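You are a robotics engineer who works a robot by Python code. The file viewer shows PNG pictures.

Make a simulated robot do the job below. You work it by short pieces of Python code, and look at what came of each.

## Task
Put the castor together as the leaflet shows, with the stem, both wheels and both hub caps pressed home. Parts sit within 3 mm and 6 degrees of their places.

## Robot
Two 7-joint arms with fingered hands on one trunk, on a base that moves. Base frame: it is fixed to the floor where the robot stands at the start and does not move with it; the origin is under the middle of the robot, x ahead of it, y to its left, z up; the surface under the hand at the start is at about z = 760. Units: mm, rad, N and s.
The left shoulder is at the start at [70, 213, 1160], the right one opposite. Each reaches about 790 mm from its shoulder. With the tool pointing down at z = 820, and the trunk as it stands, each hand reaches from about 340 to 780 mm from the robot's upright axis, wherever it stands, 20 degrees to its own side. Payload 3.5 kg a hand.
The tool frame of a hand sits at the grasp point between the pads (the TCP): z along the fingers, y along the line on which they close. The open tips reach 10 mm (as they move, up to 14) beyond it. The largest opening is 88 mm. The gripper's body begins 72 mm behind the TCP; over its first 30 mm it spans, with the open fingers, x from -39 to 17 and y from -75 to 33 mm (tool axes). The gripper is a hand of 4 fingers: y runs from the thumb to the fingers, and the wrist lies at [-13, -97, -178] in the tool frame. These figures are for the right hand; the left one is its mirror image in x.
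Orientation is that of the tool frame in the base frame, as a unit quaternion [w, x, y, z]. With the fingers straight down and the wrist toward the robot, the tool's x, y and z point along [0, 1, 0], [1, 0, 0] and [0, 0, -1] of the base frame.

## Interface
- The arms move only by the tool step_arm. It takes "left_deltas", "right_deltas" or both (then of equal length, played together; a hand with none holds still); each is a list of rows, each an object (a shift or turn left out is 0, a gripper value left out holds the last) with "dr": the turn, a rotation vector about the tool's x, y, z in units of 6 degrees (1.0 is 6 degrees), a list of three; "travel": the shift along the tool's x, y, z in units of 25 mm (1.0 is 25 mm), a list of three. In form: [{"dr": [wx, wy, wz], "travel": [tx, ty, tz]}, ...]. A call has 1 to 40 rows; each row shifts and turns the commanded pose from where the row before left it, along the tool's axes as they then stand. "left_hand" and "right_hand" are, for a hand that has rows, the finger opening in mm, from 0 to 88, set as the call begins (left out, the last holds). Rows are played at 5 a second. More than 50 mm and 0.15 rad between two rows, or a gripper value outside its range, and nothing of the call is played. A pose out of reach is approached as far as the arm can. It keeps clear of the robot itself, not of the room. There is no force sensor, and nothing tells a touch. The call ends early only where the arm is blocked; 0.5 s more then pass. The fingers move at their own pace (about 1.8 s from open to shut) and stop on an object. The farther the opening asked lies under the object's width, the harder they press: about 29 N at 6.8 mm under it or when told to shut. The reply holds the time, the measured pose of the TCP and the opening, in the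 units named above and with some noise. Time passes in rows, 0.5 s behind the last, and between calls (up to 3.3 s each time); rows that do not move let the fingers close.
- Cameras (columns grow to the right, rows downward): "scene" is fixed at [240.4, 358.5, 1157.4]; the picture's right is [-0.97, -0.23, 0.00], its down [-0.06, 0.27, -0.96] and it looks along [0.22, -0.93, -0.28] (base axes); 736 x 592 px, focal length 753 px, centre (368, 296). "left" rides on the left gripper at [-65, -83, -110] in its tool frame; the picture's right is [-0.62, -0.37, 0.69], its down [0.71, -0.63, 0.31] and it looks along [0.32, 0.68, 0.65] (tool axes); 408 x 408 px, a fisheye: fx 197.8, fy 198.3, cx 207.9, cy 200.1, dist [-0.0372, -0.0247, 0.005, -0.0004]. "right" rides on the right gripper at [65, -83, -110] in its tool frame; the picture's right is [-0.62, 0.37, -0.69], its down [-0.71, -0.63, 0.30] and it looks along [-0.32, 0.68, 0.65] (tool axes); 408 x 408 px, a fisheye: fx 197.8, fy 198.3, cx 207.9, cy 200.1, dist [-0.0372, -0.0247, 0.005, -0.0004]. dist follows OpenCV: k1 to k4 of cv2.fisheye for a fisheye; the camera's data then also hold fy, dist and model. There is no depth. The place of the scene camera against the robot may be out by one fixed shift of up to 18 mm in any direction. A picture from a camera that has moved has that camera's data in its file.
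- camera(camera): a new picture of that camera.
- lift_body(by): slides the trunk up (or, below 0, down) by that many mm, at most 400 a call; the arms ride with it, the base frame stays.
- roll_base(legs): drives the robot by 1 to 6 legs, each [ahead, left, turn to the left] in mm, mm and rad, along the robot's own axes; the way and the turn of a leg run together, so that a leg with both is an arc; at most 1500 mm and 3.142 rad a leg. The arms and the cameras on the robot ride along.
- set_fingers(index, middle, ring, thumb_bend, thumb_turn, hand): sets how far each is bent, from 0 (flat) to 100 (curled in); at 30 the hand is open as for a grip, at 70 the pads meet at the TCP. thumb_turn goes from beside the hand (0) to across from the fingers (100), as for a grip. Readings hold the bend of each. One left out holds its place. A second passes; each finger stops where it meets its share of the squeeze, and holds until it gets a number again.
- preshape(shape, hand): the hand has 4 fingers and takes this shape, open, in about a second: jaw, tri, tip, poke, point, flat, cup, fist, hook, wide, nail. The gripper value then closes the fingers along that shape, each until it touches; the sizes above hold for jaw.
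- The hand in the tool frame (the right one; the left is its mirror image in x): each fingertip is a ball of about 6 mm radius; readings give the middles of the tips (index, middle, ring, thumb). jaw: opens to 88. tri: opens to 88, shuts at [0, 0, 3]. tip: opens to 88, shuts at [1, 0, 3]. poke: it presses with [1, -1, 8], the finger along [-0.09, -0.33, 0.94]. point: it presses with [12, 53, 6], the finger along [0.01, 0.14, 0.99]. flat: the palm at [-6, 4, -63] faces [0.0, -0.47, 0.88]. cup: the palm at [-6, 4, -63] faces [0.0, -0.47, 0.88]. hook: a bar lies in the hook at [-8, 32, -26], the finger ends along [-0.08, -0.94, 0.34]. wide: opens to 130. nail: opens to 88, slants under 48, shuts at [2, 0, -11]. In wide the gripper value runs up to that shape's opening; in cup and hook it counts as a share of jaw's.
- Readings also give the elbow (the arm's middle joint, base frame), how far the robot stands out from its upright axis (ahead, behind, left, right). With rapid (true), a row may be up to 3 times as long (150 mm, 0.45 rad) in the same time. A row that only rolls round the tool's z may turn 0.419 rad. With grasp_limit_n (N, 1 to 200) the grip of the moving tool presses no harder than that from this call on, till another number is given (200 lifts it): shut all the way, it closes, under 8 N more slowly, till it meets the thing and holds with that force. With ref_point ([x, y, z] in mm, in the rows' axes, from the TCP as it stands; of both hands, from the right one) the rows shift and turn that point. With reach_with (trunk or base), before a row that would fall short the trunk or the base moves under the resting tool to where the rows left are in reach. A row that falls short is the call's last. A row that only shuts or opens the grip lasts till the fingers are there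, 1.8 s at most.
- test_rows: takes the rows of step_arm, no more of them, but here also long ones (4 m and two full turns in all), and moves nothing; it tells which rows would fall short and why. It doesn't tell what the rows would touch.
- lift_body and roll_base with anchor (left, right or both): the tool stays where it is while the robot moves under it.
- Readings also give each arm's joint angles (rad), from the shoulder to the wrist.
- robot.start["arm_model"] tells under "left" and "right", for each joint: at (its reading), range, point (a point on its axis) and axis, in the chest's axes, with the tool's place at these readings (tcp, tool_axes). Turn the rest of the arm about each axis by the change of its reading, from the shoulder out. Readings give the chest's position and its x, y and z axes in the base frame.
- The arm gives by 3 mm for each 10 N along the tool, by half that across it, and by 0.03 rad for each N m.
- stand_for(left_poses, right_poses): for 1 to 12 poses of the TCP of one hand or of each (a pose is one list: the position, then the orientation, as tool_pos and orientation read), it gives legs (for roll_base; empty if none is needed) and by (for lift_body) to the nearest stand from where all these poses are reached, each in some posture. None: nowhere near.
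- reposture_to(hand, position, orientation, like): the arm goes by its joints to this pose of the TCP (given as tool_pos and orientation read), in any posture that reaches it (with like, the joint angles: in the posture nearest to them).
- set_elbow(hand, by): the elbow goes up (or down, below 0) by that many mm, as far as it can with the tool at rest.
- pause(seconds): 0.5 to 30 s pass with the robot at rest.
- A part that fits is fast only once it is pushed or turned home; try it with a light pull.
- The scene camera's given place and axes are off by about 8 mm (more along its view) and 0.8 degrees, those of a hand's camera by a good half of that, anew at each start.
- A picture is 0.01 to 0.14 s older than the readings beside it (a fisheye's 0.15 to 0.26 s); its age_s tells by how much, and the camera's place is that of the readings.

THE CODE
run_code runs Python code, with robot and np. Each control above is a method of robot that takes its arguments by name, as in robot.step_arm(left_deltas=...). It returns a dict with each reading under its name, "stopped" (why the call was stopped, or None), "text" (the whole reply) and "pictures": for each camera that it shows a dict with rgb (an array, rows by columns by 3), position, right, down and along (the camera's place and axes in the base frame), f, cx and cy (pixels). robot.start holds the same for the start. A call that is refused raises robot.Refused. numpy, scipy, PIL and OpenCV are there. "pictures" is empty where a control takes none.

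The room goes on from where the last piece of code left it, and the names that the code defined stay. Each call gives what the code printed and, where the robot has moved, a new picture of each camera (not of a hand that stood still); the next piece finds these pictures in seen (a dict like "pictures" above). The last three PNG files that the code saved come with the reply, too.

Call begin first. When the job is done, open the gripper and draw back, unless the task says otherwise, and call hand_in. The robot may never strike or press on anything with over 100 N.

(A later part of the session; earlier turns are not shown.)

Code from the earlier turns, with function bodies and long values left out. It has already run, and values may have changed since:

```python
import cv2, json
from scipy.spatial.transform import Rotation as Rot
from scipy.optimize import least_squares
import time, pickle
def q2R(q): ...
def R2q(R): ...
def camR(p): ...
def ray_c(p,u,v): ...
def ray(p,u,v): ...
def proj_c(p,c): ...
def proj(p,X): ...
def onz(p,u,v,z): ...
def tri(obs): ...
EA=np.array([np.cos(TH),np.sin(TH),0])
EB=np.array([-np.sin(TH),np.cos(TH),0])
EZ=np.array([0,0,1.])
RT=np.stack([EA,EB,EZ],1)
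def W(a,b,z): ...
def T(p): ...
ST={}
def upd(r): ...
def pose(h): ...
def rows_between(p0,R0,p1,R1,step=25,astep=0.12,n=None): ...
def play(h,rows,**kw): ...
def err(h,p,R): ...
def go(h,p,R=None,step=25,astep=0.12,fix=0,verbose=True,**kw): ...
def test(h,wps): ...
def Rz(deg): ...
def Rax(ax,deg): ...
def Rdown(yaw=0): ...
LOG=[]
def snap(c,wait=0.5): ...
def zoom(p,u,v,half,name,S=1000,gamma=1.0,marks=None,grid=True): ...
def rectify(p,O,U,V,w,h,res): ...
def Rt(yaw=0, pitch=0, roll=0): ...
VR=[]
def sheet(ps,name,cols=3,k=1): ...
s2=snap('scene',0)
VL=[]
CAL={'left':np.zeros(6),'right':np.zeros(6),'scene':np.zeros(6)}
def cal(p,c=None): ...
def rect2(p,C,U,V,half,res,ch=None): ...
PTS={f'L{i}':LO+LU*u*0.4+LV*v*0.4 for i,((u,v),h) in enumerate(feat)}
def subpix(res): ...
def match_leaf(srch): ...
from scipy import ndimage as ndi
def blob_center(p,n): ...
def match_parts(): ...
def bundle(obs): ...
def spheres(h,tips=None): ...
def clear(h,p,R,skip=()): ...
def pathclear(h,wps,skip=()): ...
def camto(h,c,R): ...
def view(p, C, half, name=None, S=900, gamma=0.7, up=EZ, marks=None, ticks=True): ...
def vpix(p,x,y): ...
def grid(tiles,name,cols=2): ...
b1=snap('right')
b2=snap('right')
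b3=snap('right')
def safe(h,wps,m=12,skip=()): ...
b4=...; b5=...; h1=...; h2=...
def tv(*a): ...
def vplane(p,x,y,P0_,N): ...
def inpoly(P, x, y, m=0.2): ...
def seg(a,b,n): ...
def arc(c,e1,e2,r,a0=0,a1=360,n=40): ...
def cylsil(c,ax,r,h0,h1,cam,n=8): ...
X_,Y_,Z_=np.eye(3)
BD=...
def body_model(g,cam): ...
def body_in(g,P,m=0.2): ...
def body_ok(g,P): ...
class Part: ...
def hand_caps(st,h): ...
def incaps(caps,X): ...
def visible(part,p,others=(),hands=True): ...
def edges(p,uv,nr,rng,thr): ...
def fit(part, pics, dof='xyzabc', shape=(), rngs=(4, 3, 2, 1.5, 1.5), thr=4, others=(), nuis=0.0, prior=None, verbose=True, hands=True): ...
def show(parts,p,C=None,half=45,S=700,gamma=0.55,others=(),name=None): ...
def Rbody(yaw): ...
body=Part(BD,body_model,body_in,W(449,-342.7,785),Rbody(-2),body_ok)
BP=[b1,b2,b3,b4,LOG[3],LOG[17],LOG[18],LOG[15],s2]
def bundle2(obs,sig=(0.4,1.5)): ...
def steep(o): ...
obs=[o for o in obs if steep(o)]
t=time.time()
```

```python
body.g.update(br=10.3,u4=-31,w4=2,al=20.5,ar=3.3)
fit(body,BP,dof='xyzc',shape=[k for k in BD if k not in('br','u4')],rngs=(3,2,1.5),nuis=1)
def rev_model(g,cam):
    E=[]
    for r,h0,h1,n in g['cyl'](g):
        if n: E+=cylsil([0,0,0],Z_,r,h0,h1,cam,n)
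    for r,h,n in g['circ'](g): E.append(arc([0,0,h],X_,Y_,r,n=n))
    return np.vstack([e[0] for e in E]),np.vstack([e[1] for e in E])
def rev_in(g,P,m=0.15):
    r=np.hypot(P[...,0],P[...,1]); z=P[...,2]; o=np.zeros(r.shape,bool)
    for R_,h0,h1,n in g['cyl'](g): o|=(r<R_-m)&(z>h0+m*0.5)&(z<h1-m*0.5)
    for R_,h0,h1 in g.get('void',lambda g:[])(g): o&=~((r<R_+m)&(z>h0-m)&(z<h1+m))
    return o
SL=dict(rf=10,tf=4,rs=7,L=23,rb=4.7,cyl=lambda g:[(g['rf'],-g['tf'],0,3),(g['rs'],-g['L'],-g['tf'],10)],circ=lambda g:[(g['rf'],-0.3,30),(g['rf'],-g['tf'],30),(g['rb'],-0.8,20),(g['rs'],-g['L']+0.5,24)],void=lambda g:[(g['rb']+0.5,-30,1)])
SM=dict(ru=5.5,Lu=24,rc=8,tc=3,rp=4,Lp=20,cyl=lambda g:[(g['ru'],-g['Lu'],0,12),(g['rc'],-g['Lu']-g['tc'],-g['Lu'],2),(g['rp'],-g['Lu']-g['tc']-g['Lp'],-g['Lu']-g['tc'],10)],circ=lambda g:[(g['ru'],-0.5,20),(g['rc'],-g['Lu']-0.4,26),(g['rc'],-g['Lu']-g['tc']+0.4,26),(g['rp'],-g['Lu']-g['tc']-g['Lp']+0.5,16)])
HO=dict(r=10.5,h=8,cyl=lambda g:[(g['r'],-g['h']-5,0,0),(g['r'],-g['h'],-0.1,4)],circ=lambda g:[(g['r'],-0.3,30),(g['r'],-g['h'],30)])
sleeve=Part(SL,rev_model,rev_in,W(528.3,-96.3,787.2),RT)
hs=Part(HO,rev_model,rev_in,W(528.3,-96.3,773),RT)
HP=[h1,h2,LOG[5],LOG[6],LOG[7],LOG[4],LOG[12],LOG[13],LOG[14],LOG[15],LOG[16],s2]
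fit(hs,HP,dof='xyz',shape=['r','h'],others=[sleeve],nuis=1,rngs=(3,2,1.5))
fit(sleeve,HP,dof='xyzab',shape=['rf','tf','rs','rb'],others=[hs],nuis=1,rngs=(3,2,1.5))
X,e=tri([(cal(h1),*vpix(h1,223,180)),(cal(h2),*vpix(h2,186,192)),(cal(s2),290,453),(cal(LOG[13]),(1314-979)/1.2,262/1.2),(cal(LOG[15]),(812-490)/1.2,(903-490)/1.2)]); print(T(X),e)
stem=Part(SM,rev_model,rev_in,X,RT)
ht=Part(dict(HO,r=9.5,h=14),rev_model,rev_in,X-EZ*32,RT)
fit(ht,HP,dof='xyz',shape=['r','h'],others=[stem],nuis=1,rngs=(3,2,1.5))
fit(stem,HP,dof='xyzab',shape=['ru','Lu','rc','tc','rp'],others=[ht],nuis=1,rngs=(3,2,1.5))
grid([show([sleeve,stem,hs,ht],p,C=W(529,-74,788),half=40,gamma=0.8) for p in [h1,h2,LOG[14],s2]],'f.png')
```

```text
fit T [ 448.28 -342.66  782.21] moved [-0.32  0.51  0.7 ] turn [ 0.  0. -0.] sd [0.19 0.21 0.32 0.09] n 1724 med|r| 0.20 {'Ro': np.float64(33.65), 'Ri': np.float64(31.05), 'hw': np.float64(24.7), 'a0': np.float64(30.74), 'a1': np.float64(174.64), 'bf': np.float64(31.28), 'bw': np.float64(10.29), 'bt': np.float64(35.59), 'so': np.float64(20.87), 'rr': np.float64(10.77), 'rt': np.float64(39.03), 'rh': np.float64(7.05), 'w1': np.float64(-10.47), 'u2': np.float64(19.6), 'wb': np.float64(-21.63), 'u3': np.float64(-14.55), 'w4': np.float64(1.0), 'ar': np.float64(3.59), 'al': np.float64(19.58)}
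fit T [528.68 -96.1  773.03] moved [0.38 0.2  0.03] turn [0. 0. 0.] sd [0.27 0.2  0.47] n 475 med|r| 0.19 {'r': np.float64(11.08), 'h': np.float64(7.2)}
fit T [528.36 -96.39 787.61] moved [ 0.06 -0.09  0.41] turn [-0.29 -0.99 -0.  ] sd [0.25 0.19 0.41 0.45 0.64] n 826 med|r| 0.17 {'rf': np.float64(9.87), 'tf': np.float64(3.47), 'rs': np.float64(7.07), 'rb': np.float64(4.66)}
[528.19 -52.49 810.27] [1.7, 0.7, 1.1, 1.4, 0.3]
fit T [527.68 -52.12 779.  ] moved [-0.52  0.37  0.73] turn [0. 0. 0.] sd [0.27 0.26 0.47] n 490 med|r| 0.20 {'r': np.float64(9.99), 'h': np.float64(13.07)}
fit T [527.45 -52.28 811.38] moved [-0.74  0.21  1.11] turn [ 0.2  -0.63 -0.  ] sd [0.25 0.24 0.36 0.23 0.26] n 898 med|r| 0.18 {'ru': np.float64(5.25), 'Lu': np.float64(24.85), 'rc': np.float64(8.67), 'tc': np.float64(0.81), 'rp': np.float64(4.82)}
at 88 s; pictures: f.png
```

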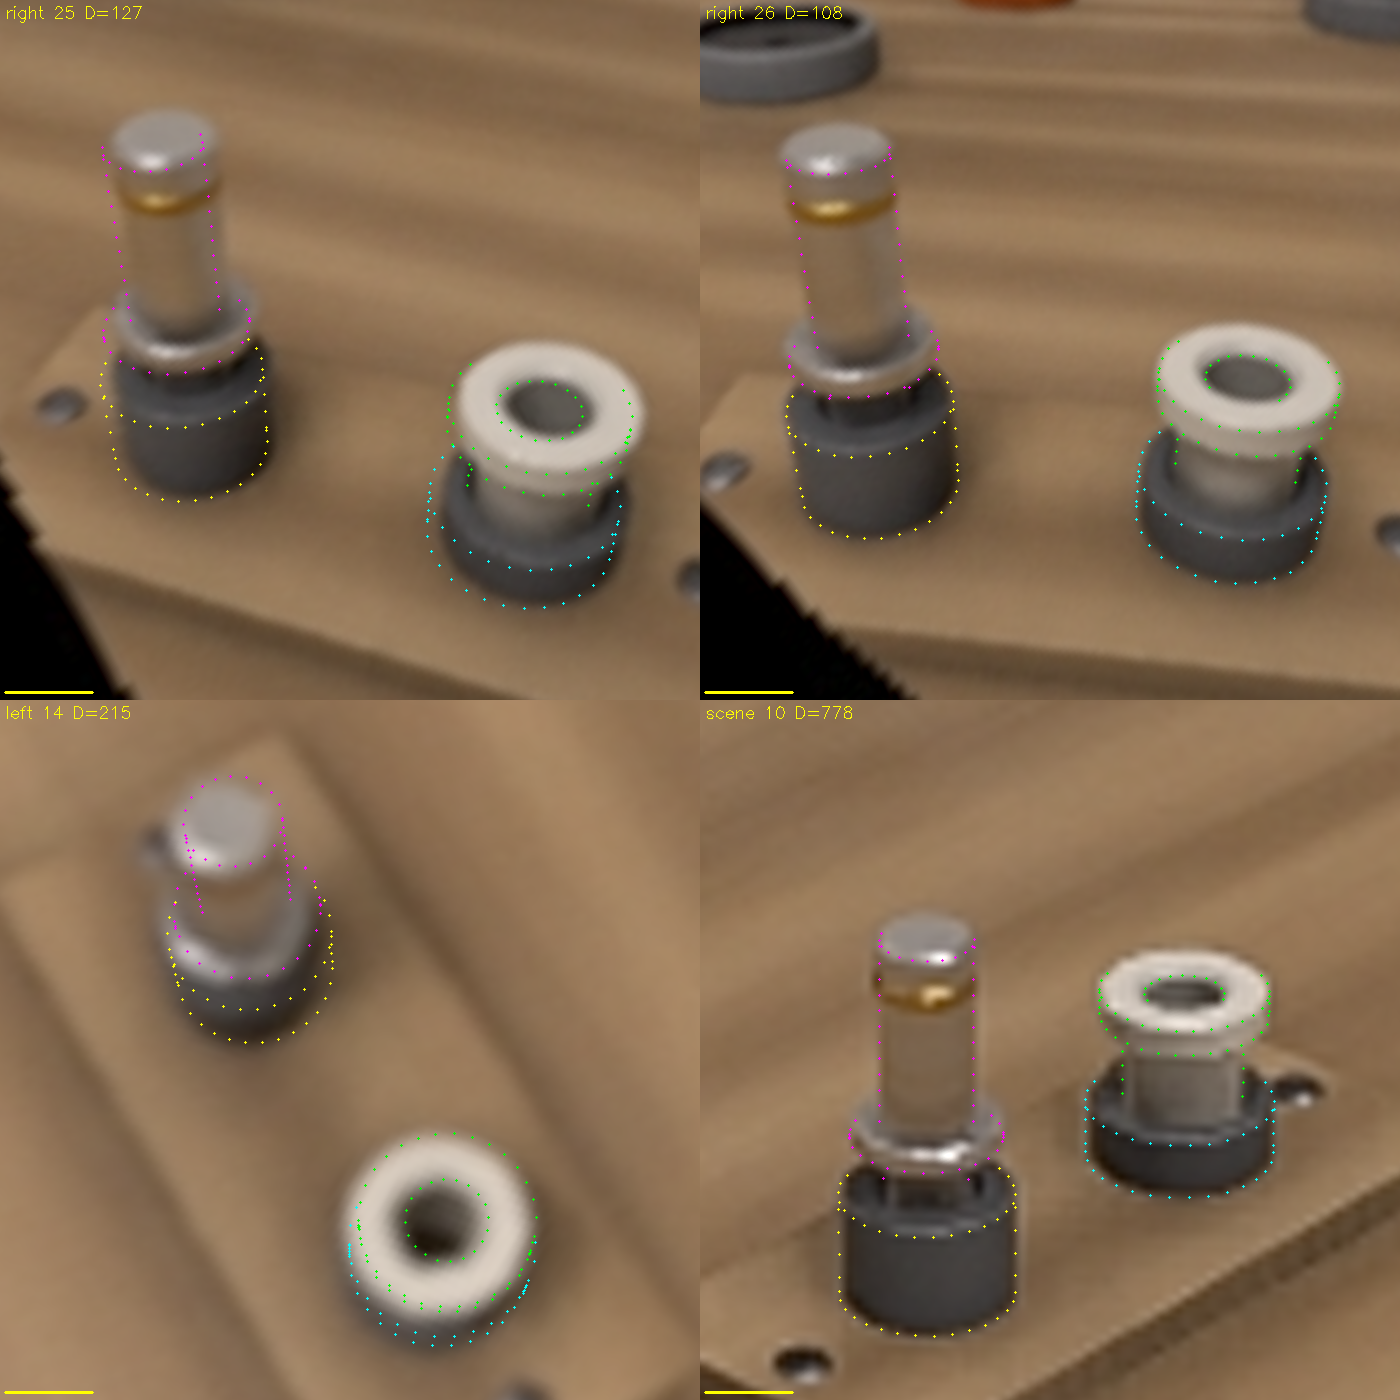

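```python
go('right',W(560,-170,900),Rt(0,30),step=15)
go('right',W(560,-130,960),Rt(0,0))
Z0={'travel':[0,0,0]}
def grip(h,w,n=1,**kw):
    r=upd(robot.step_arm(**{h+'_deltas':[Z0]*n,h+'_hand':w},**kw)); print(h,'ask',w,'width',ST[h+'_gripper_width'],'tips',ST[h+'_fingertips'],ST[h+'_bend']); return r
tiles=[]
for sh in ['tri','tip','nail','poke']:
    upd(robot.preshape(shape=sh,hand='right')); print(sh,ST['right_gripper_width'],ST['right_fingertips'],ST['right_bend'])
    if sh!='poke':
        for w in (60,45,20): grip('right',w)
    s_=snap('scene'); r_=snap('right',0); C=pose('right')[0]+EZ*25
    tiles+=[view(s_,C,70,S=450),view(r_,pose('right')[0],50,S=450)]
grid(tiles[0::2]+tiles[1::2],'g.png',4)
```

```text
right at T [ 560.15 -168.04  901.3 ] err [-0.15 -1.96 -1.3 ] [0.26 0.17 0.16] w 30.2
right at T [ 559.57 -130.29  962.  ] err [ 0.43  0.29 -2.  ] [-0.22 -0.28 -0.2 ] w 30.2
tri 82.7 [[6.1, 49.7, 3.3], [-7.0, 48.8, 3.8], [-21.1, -6.5, -42.4], [0.2, -49.1, 1.9]] [31.0, 30.0, 92.0, 34.0, 98.0]
right ask 60 width 60.7 tips [[8.1, 35.9, 3.7], [-7.2, 36.4, 3.1], [-21.7, -5.8, -46.9], [-0.6, -36.2, 2.7]] [42.0, 43.0, 96.0, 43.0, 99.0]
right ask 45 width 44.5 tips [[6.2, 28.8, 2.9], [-7.3, 27.8, 3.1], [-20.9, -6.1, -45.9], [0.3, -27.8, 1.9]] [49.0, 50.0, 95.0, 50.0, 100.0]
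right ask 20 width 17.8 tips [[6.6, 13.5, 2.8], [-7.2, 13.5, 1.7], [-20.9, -6.3, -47.0], [1.0, -10.9, 2.9]] [64.0, 64.0, 96.0, 63.0, 100.0]
tip 81.2 [[1.0, 46.5, 2.5], [-6.7, -2.5, -36.6], [-21.4, -5.9, -45.8], [-0.2, -49.8, 1.6]] [31.0, 91.0, 95.0, 33.0, 97.0]
right ask 60 width 70.2 tips [[-0.7, 37.2, 4.6], [-7.5, -2.7, -39.1], [-21.4, -5.9, -45.8], [-0.5, -36.9, 1.3]] [38.0, 93.0, 95.0, 43.0, 99.0]
right ask 45 width 44.3 tips [[0.6, 27.4, 4.0], [-7.5, -2.7, -39.1], [-21.4, -5.9, -45.8], [-0.1, -28.6, 3.1]] [49.0, 93.0, 95.0, 50.0, 100.0]
right ask 20 width 21.4 tips [[0.0, 15.8, 2.7], [-7.5, -2.7, -39.1], [-21.4, -5.9, -45.8], [0.2, -16.5, 2.3]] [61.0, 93.0, 95.0, 61.0, 100.0]
nail 83.5 [[-0.2, 49.7, 2.5], [-7.5, -2.7, -39.1], [-21.4, -5.9, -45.8], [0.0, -49.1, 0.8]] [30.0, 93.0, 95.0, 33.0, 99.0]
right ask 60 width 60.4 tips [[0.0, 36.1, -3.2], [-7.5, -2.7, -39.1], [-21.4, -5.9, -45.8], [0.0, -35.4, -4.0]] [45.0, 93.0, 95.0, 38.0, 100.0]
right ask 45 width 45.5 tips [[-0.3, 29.1, -10.0], [-7.5, -2.7, -39.1], [-21.4, -5.9, -45.8], [0.0, -30.4, -11.0]] [56.0, 93.0, 95.0, 38.0, 100.0]
right ask 20 width 19.4 tips [[1.5, 15.1, -11.0], [-6.6, -2.5, -40.1], [-21.1, -6.2, -47.7], [1.5, -15.8, -13.0]] [72.0, 93.0, 95.0, 50.0, 100.0]
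poke 0.1 [[0.3, 12.3, 4.8], [-8.2, -1.2, -34.3], [-21.1, -6.5, -42.1], [27.5, 34.9, -26.5]] [59.0, 90.0, 92.0, 0.0, 6.0]
at 111 s; pictures: scene, right, g.png
```

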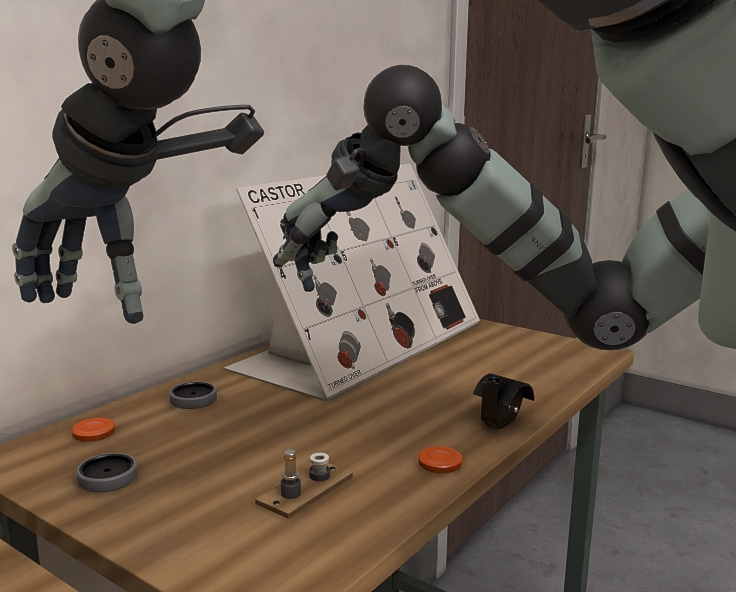

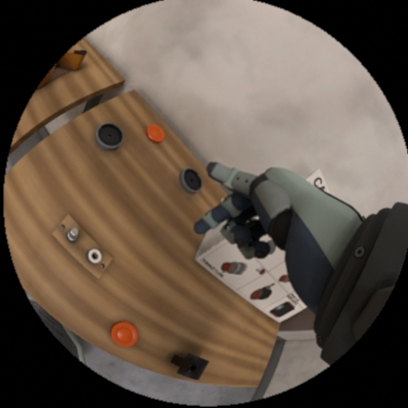

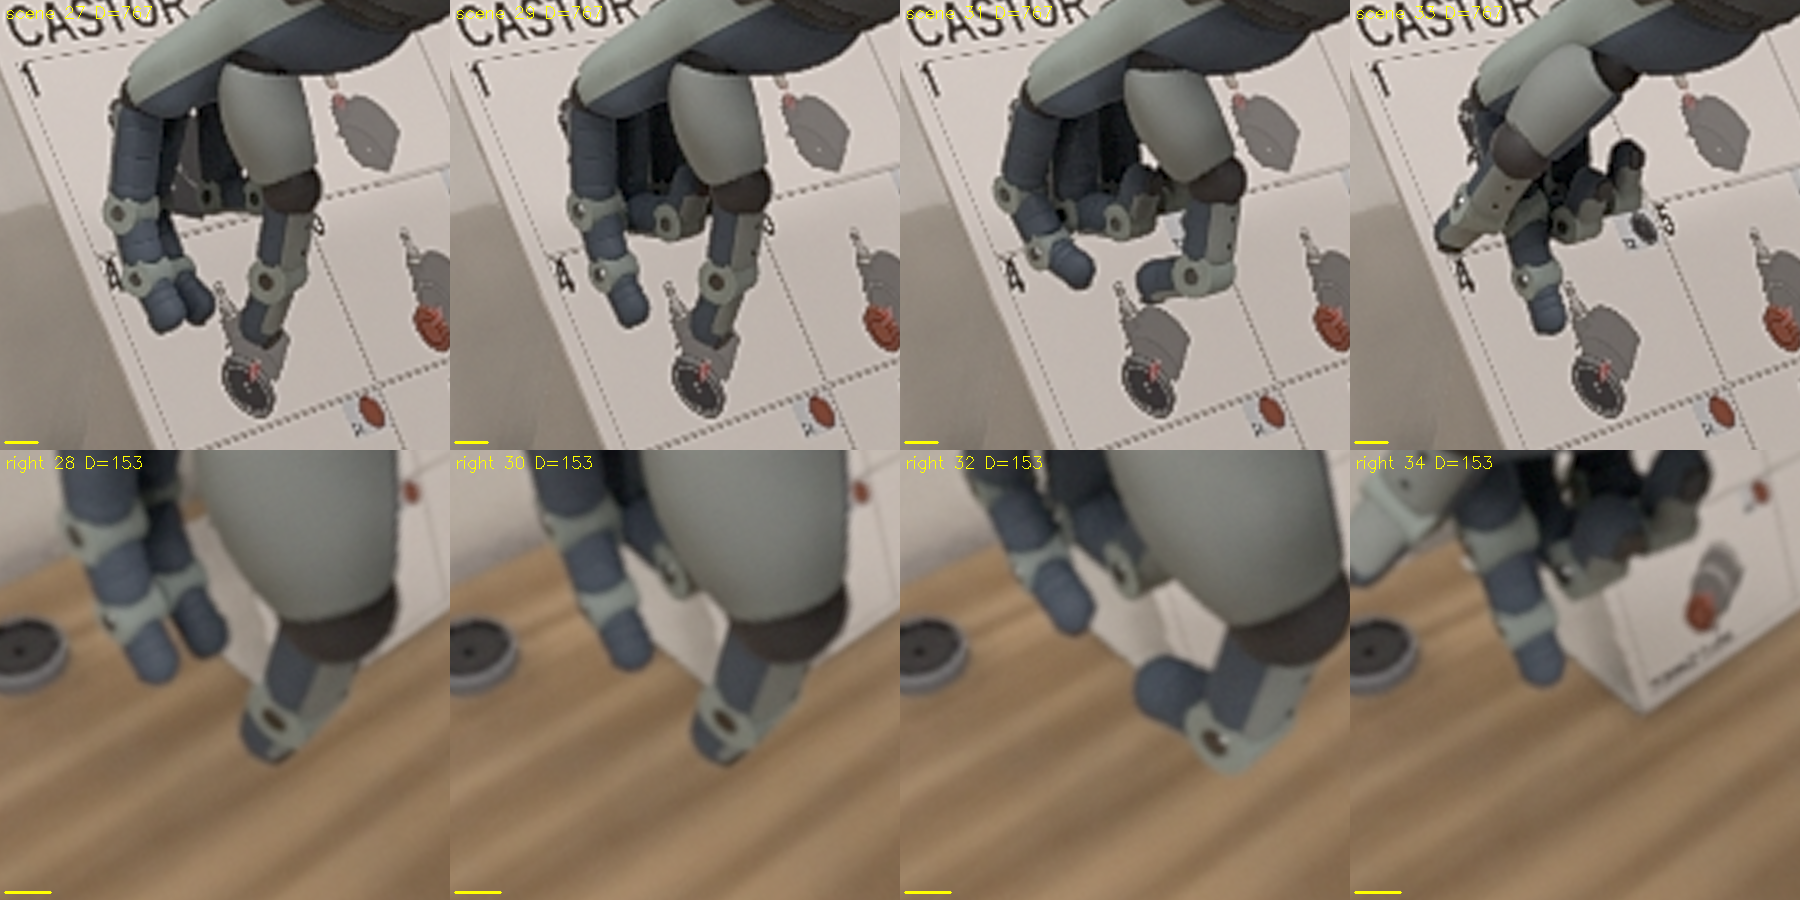

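```python
print(T(ST['right_elbow']),ST['right_joint angles'],ST['chest position'])
for p in (b4,b5,h1,h2,LOG[5]): print(T(p['st']['right_elbow']),p['st']['right_joint angles'])
upd(robot.preshape(shape='tri',hand='right'))
r=upd(robot.set_elbow(hand='right',by=350)); print(T(ST['right_elbow']),ST['right_joint angles'],T(pose('right')[0]))
```

```text
[ 313.44 -304.34  944.3 ] [0.661, -0.07, 2.578, 1.852, 0.161, 1.908, -2.417] [-8.3, -138.1, 1158.7]
[ 391.06 -335.91 1262.1 ] [2.018, 0.023, 0.454, 2.217, 1.192, 0.754, 1.07]
[ 390.17 -305.27 1259.5 ] [2.004, -0.073, 0.48, 2.089, 0.862, 0.967, 0.553]
[ 391.22 -245.26 1161.9 ] [1.672, -0.274, 0.552, 1.742, 1.351, 1.091, 0.911]
[ 405.67 -345.3  1098.8 ] [1.421, 0.098, 0.876, 1.698, 0.737, 1.669, -0.136]
[ 360.   -270.35 1306.6 ] [2.206, -0.201, 0.323, 1.883, 0.237, 0.339, 0.138]
[ 367.58 -355.72 1004.2 ] [0.974, 0.138, 2.012, 1.78, -1.009, 1.991, -3.0] [ 559.71 -130.12  961.6 ]
at 113 s; pictures: scene, right
```

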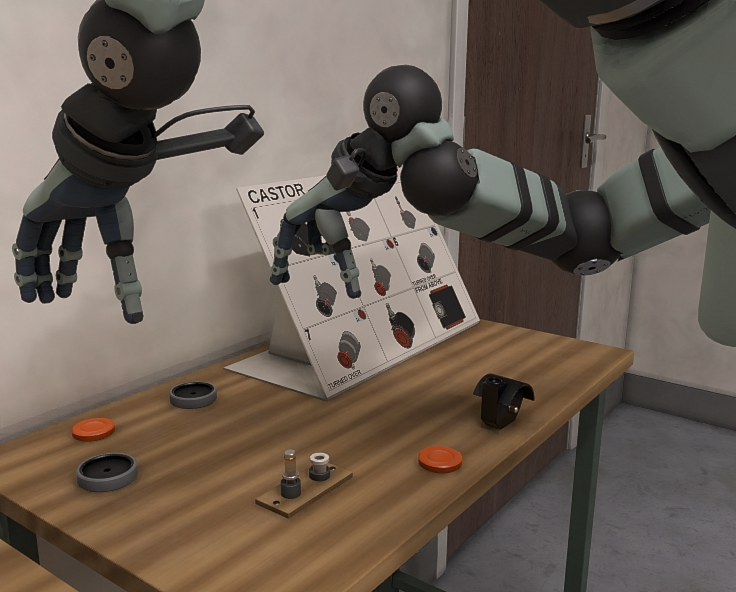

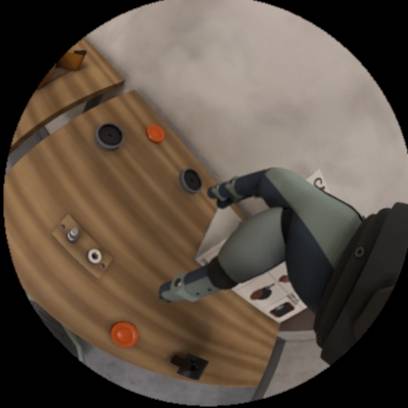

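```python
go('left',W(500,260,1020),Rt(0))
print(test('right',[(W(480,-220,990),Rt(0))]))
go('right',W(480,-220,990),Rt(0))
print(T(ST['right_elbow']),ST['right_joint angles'])
try:
    r=upd(robot.reposture_to(hand='right',position=[float(x) for x in W(480,-260,990)],orientation=R2q(Rt(0)),like=[2.5,0.05,-0.4,2.1,-0.3,0.2,-0.3]))
except robot.Refused as e: print(e)
print(T(ST['right_elbow']),ST['right_joint angles'],T(pose('right')[0]))
```

```text
left at T [ 499.18  257.44 1019.7 ] err [0.82 2.56 0.3 ] [-0.06  0.1  -0.04] w 87.5
right hand would fall short: row 1, 2 (row 1: joint 6 at its end (1 is at the shoulder); short by 14.0 mm and 0.0 rad; another posture of the arm reaches the last pose; with reach_with the robot looks for a place from which the rows are in reach)
right fingertips at the last pose, as now bent (base frame): [[402.0, -405.0, 987.0], [398.0, -418.0, 987.0], [341.0, -409.0, 1036.0], [309.0, -372.0, 989.0]]
right at T [ 524.31 -170.52  971.7 ] err [-44.31 -49.48  18.3 ] [-0.09  0.35 -0.04] w 81.2
[ 304.92 -340.67  929.2 ] [0.613, 0.054, 2.546, 2.077, -0.049, 2.014, -2.576]
[ 233.78 -296.84 1425.4 ] [2.805, -0.134, 0.255, 2.372, 0.148, 0.213, 0.295] [ 479.15 -260.08  990.4 ]
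at 124 s; pictures: scene, right, left
```

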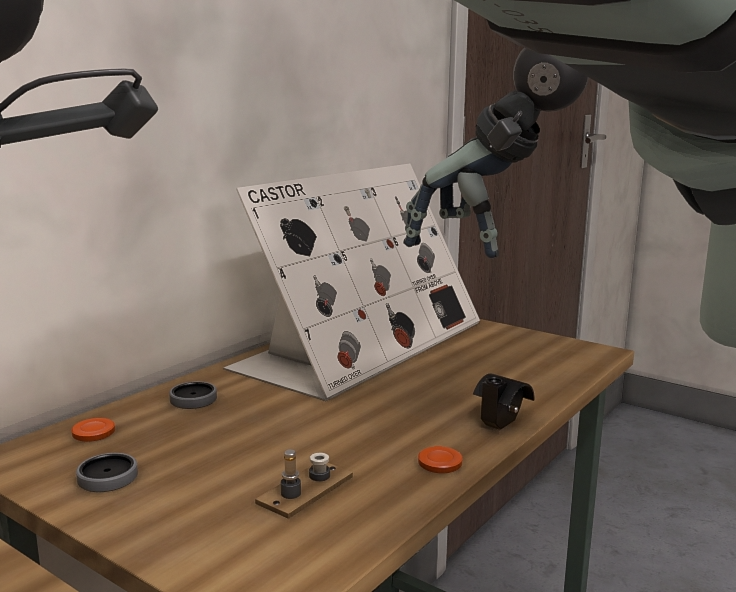

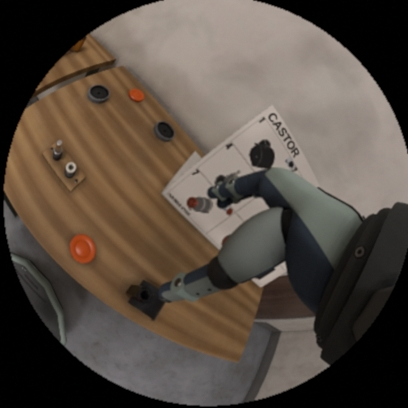

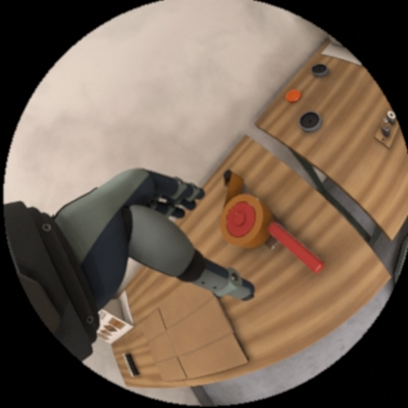

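```python
sleeve.g['circ']=lambda g:[(g['rf']-0.15,0,30),(g['rf'],-g['tf'],30),(g['rb'],-0.8,20),(g['rs'],-g['L']+0.5,24)]
stem.g.update(tc=2.5,rc=8.4,Lu=24,rp=4.2); stem.g['circ']=lambda g:[(g['ru']-0.3,0,20),(g['rc']-0.2,-g['Lu'],26),(g['rc']-0.1,-g['Lu']-g['tc'],26),(g['rp']-0.3,-g['Lu']-g['tc']-g['Lp'],16)]
sleeve.R=RT.copy(); stem.R=RT.copy()
go('right',sleeve.p+EZ*90,Rt(0),right_hand=34)
go('right',sleeve.p+EZ*30,Rt(0),step=10)
print(ST['right_joint angles'],ST['right_fingertips'])
def nudge(h,d,dr=(0,0,0),n=1,hold=0,**kw):
    # d: shift in table axes (mm), dr: turn about table axes (deg)
    p0,R0=pose(h); R1=Rot.from_rotvec(RT@np.radians(dr)).as_matrix()@R0
    r=play(h,rows_between(p0,R0,p0+W(*d),R1,n=n)+[Z0]*hold,**kw); return r
def TP(h): return T(pose(h)[0])
for d in [(0.5,0,0),(0.5,0,0),(0.5,0,0),(-0.5,0,0),(-0.5,0,0),(-0.5,0,0),(0,0.5,0),(0,0.5,0),(0,-0.5,0),(0,-0.5,0),(0,0,-0.5),(0,0,-0.5),(0,0,0)]:
    a=TP('right'); nudge('right',d,hold=2); print(d,TP('right')-a,TP('right'))
k1=snap('right'); s_=sleeve.copy(); fit(s_,[k1],dof='xy',others=[hs]); show([s_,hs],k1,half=40,name='f.png',gamma=0.8)
```

```text
right at T [527.27 -95.75 878.8 ] err [ 1.08 -0.64 -1.19] [ 0.16 -0.03 -0.04] w 34.9
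right at T [531.07 -96.73 816.6 ] err [-2.71  0.34  1.01] [ 0.16 -0.03 -0.04] w 34.9
[1.892, -0.239, 0.747, 1.667, 0.86, 0.38, 0.339] [[7.8, 22.8, 3.0], [-6.9, 23.6, 2.5], [-20.2, -5.6, -46.0], [-0.8, -22.1, 2.1]]
(0.5, 0, 0) [-0.25  1.09  1.5 ] [530.82 -95.64 818.1 ]
(0.5, 0, 0) [ 1.41 -1.24 -0.1 ] [532.23 -96.88 818.  ]
(0.5, 0, 0) [ 0.29 -0.42 -1.6 ] [532.52 -97.3  816.4 ]
(-0.5, 0, 0) [-1.05  1.94  0.2 ] [531.46 -95.36 816.6 ]
(-0.5, 0, 0) [-0.28 -0.12  1.2 ] [531.19 -95.48 817.8 ]
(-0.5, 0, 0) [-0.55 -0.24 -0.4 ] [530.64 -95.72 817.4 ]
(0, 0.5, 0) [-0.31 -0.79 -1.3 ] [530.32 -96.5  816.1 ]
(0, 0.5, 0) [-0.13  0.05 -0.1 ] [530.19 -96.45 816.  ]
(0, -0.5, 0) [0.  0.  0.1] [530.19 -96.45 816.1 ]
(0, -0.5, 0) [0.48 0.64 1.5 ] [530.67 -95.81 817.6 ]
(0, 0, -0.5) [0.  0.  0.1] [530.67 -95.81 817.7 ]
(0, 0, -0.5) [-0.09 -0.04 -0.1 ] [530.58 -95.85 817.6 ]
(0, 0, 0) [0.09 0.04 0.  ] [530.67 -95.81 817.6 ]
fit T [529.09 -96.82 787.61] moved [ 0.74 -0.43  0.  ] turn [0. 0. 0.] sd [0.14 0.14] n 55 med|r| 0.20 {}
at 140 s; pictures: scene, right, f.png
```

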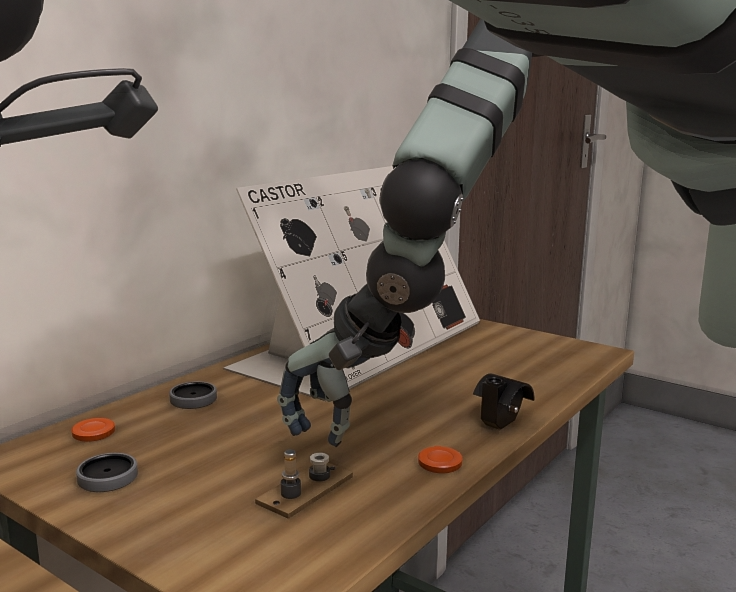

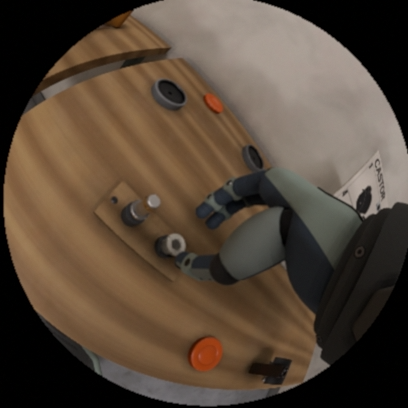

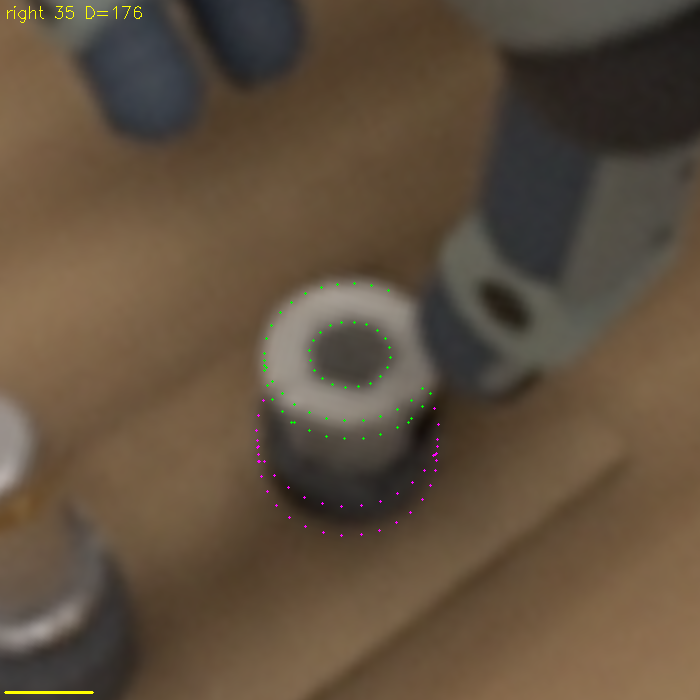

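```python
base=snap('right',0)
def cam_shift(p,ref):
    # hand shift seen by the camera: treat picture p as if taken at ref's pose
    q=dict(p); 
    for k in('position','right','down','along'): q[k]=ref[k]
    q['st']=ref['st']; q.pop('_f',None)
    a=sleeve.copy(); fit(a,[q],dof='xy',others=[hs],verbose=False); return T(a.p)
def est(p):
    a=sleeve.copy(); fit(a,[p],dof='xy',others=[hs],verbose=False); return T(a.p)
c0=cam_shift(base,base); t0=TP('right'); cmd=np.zeros(3)
for d in [(0,0,0),(0,0.4,0),(0,0.4,0),(0,0.4,0),(0,0.4,0),(0,0.4,0),(0,-0.4,0),(0,-0.4,0),(0,-0.4,0),(0,-0.4,0),(-0.4,0,0),(-0.4,0,0),(-0.4,0,0),(-0.4,0,0),(-0.4,0,0)]:
    nudge('right',d,hold=1); cmd+=d; p=snap('right')
    print('cmd',cmd,'read',TP('right')-t0,'seen',(c0-cam_shift(p,base))[:2],'est',est(p)[:2],ST['right_joint angles'],ST['chest position'][2])
```

```text
cmd [0. 0. 0.] read [0. 0. 0.] seen [0.02 0.01] est [529.09 -96.82] [1.894, -0.241, 0.749, 1.669, 0.86, 0.379, 0.34] 1159.8
cmd [0.  0.4 0. ] read [-0.32 -0.03 -0.4 ] seen [-0.23  0.71] est [528.91 -96.54] [1.892, -0.243, 0.747, 1.665, 0.86, 0.379, 0.34] 1159.8
cmd [0.  0.8 0. ] read [-0.22  0.01 -0.4 ] seen [-0.16  0.69] est [528.93 -96.48] [1.892, -0.243, 0.747, 1.665, 0.86, 0.379, 0.34] 1159.8
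cmd [0.  1.2 0. ] read [-0.32 -0.03 -0.4 ] seen [-0.19  0.69] est [528.96 -96.47] [1.892, -0.243, 0.747, 1.665, 0.86, 0.379, 0.34] 1159.8
cmd [0.  1.6 0. ] read [-0.32 -0.03 -0.4 ] seen [-0.14  0.7 ] est [528.92 -96.49] [1.892, -0.243, 0.747, 1.665, 0.86, 0.379, 0.34] 1159.8
cmd [0. 2. 0.] read [0.08 0.58 0.1 ] seen [0.49 1.02] est [528.04 -96.41] [1.892, -0.243, 0.749, 1.663, 0.86, 0.377, 0.339] 1159.8
cmd [0.  1.6 0. ] read [-0.55 -1.    0.5 ] seen [-0.03  0.73] est [527.61 -96.59] [1.894, -0.243, 0.749, 1.667, 0.862, 0.377, 0.342] 1159.8
cmd [0.  1.2 0. ] read [ 0.85  0.04 -0.4 ] seen [-0.34  1.12] est [529.11 -96.92] [1.892, -0.244, 0.749, 1.663, 0.86, 0.377, 0.34] 1159.8
cmd [0.  0.8 0. ] read [ 0.85  0.04 -0.4 ] seen [-0.3   1.07] est [529.08 -96.87] [1.892, -0.244, 0.749, 1.663, 0.86, 0.377, 0.34] 1159.8
cmd [0.  0.4 0. ] read [-0.04 -1.43  0.1 ] seen [-0.04 -0.62] est [527.91 -96.17] [1.894, -0.239, 0.747, 1.67, 0.86, 0.38, 0.34] 1159.8
cmd [-0.4  0.4  0. ] read [-0.13 -1.47  0.1 ] seen [-0.21 -0.56] est [527.95 -96.26] [1.894, -0.239, 0.747, 1.67, 0.86, 0.38, 0.34] 1159.8
cmd [-0.8  0.4  0. ] read [-0.25 -1.96  0.  ] seen [-0.61 -0.95] est [528.38 -97.22] [1.895, -0.239, 0.749, 1.674, 0.86, 0.38, 0.344] 1159.8
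cmd [-1.2  0.4  0. ] read [-2.51  0.01 -1.1 ] seen [-2.46  0.34] est [529.13 -96.96] [1.892, -0.243, 0.747, 1.672, 0.862, 0.382, 0.346] 1159.8
cmd [-1.6  0.4  0. ] read [-2.47 -0.08 -1.1 ] seen [-2.4   0.29] est [529.2  -96.97] [1.892, -0.243, 0.747, 1.672, 0.862, 0.382, 0.346] 1159.8
cmd [-2.   0.4  0. ] read [-1.94 -0.29 -1.6 ] seen [ 2.47 -0.76] est [528.29 -96.5 ] [1.892, -0.246, 0.749, 1.67, 0.864, 0.38, 0.349] 1159.8
at 155 s; pictures: scene
```

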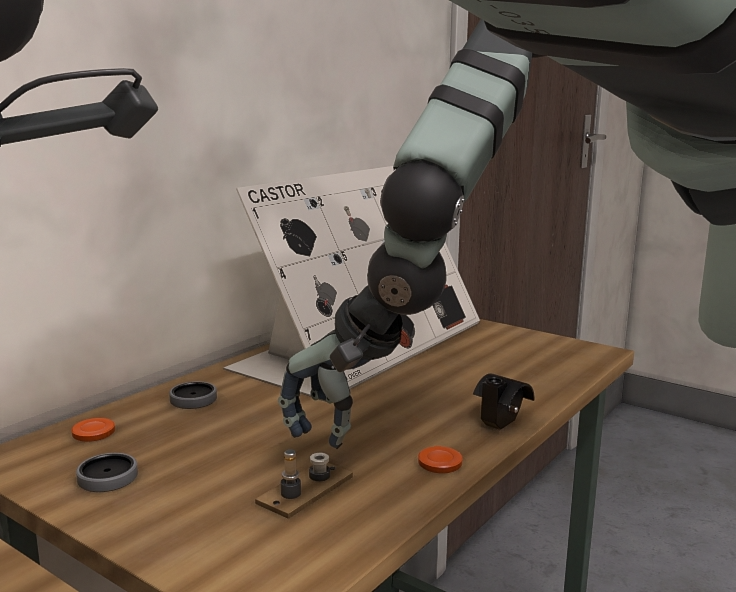

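```python
def goto(h,p,R=None,tol=0.9,tries=3,step=8,verbose=True,**kw):
    p=np.array(p,float)
    if R is None: R=pose(h)[1]
    r=go(h,p,R,step=step,astep=0.08,verbose=False,**kw)
    for i in range(tries):
        e,a=err(h,p,R)
        if r.get('stopped') or (np.linalg.norm(e)<tol and np.linalg.norm(a)<0.6) or np.linalg.norm(e)>8: break
        p0,R0=pose(h); r=play(h,rows_between(p0,R0,p0+0.8*(p-p0),R,n=1)+[Z0])
    if verbose:
        e,a=err(h,p,R); print(h,'at T',TP(h),'err',T(e),T(a),'w',ST[h+'_gripper_width'],'j',ST[h+'_joint angles'])
    return r
def tipsW(h,st=None):
    st=st or ST; return np.array(st[h+'_tool_pos'])+np.array(st[h+'_fingertips'])@q2R(st[h+'_orientation']).T
def tipsT(h): return tipsW(h)@RT
goto('right',W(527.3,-96.6,800),Rt(0))
goto('right',W(527.3,-96.6,788),Rt(0),step=4)
k1=snap('right'); k2=snap('scene',0); s_=sleeve.copy(); fit(s_,[k1],dof='xy',others=[hs]); print(tipsT('right'))
grid([view(k,sleeve.p,35,S=700,marks=[(tipsW('right'),(255,0,0))]) for k in(k1,k2)],'f.png')
```

```text
right at T [527.56 -96.17 800.5 ] err [-0.26 -0.43 -0.5 ] [-0.03  0.16 -0.14] w 34.9 j [1.833, -0.225, 0.768, 1.649, 0.888, 0.428, 0.318]
right at T [526.79 -97.15 787.7 ] err [0.51 0.55 0.3 ] [ 0.25 -0.03 -0.04] w 34.9 j [1.801, -0.236, 0.747, 1.621, 0.874, 0.435, 0.307]
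fit T [529.71 -97.54 787.61] moved [ 1.35 -1.15  0.  ] turn [0. 0. 0.] sd [0.12 0.12] n 73 med|r| 0.21 {}
[[ 549.73  -89.18  784.95]
 [ 550.54 -103.88  785.52]
 [ 521.37 -116.98  834.09]
 [ 504.83  -97.81  785.92]]
at 160 s; pictures: scene, right, f.png
```

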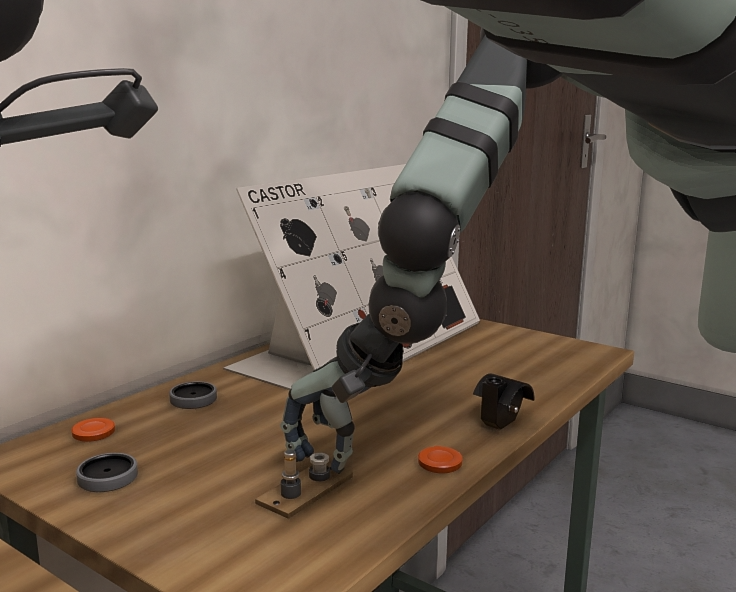

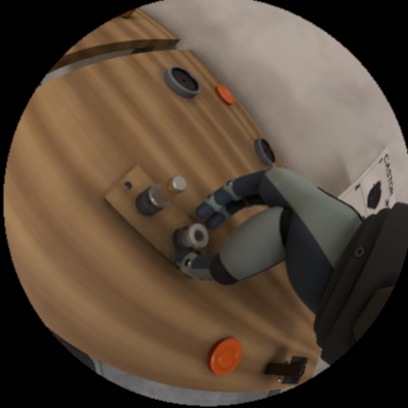

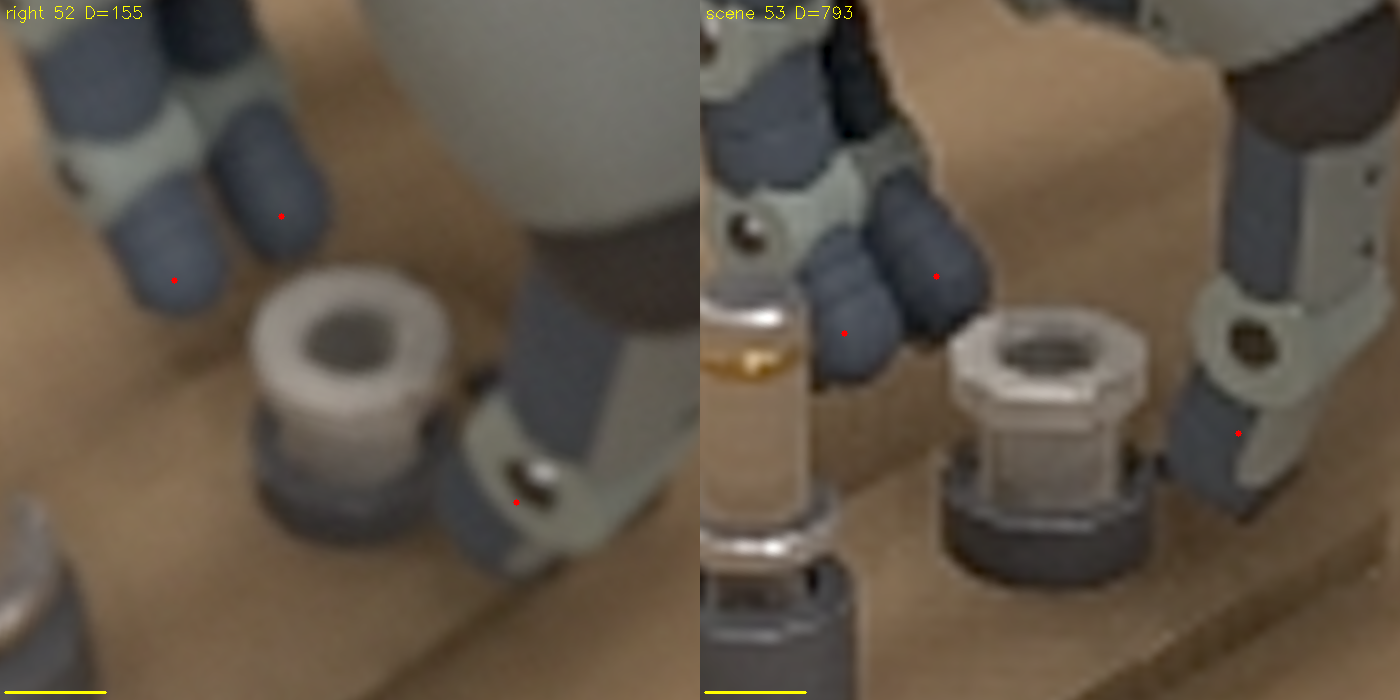

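```python
nudge('right',(0.7,0,0),hold=1); print(TP('right'))
grip('right',24)
grip('right',0,n=8,grasp_limit_n=7)
k1=snap('right'); k2=snap('scene',0); s_=sleeve.copy(); fit(s_,[k1,k2],dof='xyzab',others=[hs]); print(tipsT('right'),TP('right'))
grid([show(s_,k,half=35,others=[hs],gamma=0.7) for k in(k1,k2)],'f.png')
```

```text
[526.93 -96.98 788.  ]
right ask 24 width 20.3 tips [[7.0, 16.6, 4.4], [-7.9, 17.6, 3.0], [-21.2, -6.6, -47.3], [-0.7, -17.0, 3.0]] [59.0, 60.0, 95.0, 61.0, 100.0]
right ask 0 width 12.8 tips [[7.4, 13.3, 2.6], [-8.0, 12.2, 3.4], [-21.9, -4.4, -54.2], [-0.2, -12.1, 3.1]] [64.0, 64.0, 100.0, 65.0, 100.0]
fit T [530.75 -98.48 787.67] moved [ 2.39 -2.09  0.06] turn [-7.78 -2.44  0.06] sd [0.34 0.33 0.43 1.84 2.08] n 50 med|r| 0.20 {}
[[ 540.23  -89.58  785.36]
 [ 539.14 -104.99  784.63]
 [ 523.08 -117.34  842.99]
 [ 514.83  -97.21  784.91]] [526.93 -96.98 788.  ]
at 164 s; pictures: scene, right, f.png
```

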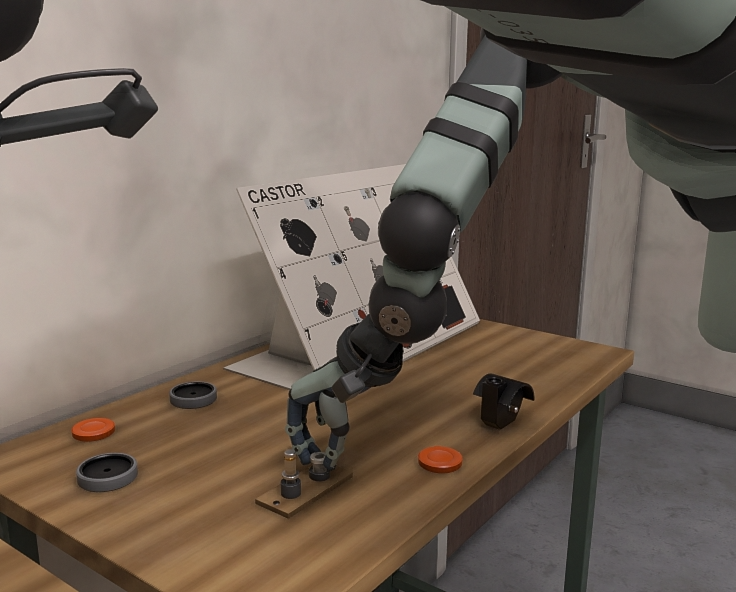

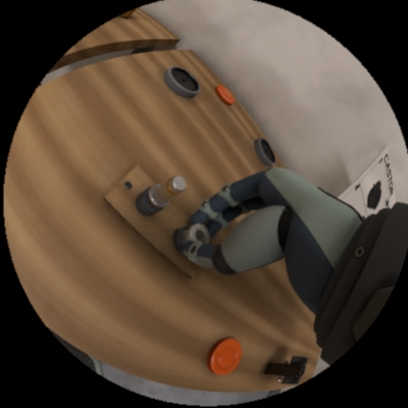

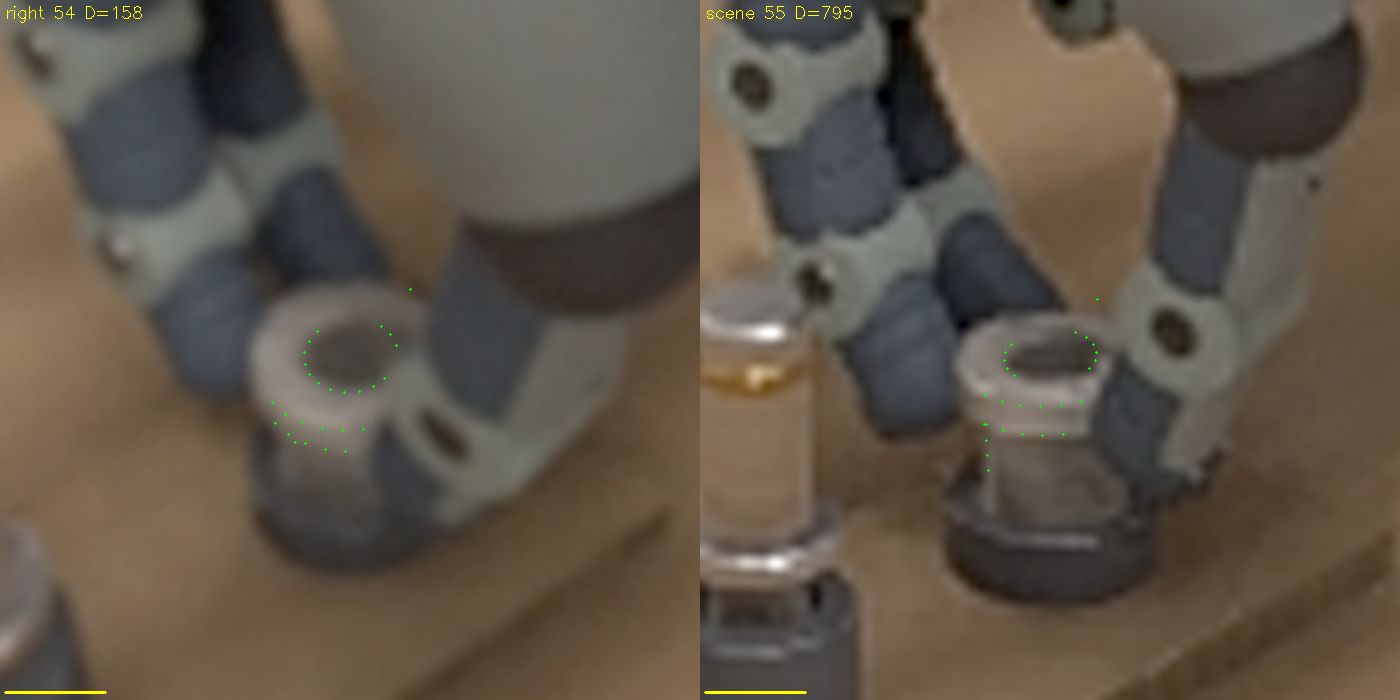

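```python
nudge('right',(0,0,15),n=8); nudge('right',(0,0,35),n=4)
def hand_caps(st,h):
    p=np.array(st[h+'_tool_pos']); R=q2R(st[h+'_orientation']); out=[]
    for i,t in enumerate(np.array(st[h+'_fingertips'],float)):
        t=t+np.array([0,(1.5 if i<3 else -1.5),0])
        base=t+(np.array([0,16,-32]) if i<3 else np.array([0,-12,-36]))
        out.append((p+R@t,p+R@base,CAPR[0]+(0 if i<3 else 1)))
    return out
CAPR=[5.5]
k1=snap('right'); k2=snap('scene',0); print(TP('right'),ST['right_gripper_width'],ST['right_fingertips'])
s_=sleeve.copy(); s_.p=pose('right')[0]+W(1.5,0,0); fit(s_,[k1,k2],dof='xyzab',nuis=1)
grid([show(s_,k,half=35,gamma=0.7) for k in(k1,k2)],'f.png')
```

```text
[527.04 -96.72 838.1 ] 13.6 [[6.8, 11.6, 3.0], [-7.9, 13.3, 2.8], [-20.6, -3.9, -54.9], [0.4, -12.2, 2.0]]
fit T [532.01 -97.85 836.56] moved [ 3.47 -1.13 -1.54] turn [-1.13 -0.27 -0.  ] sd [1.09 0.89 1.36 0.68 0.79] n 116 med|r| 0.34 {}
at 168 s; pictures: scene, right, f.png
```

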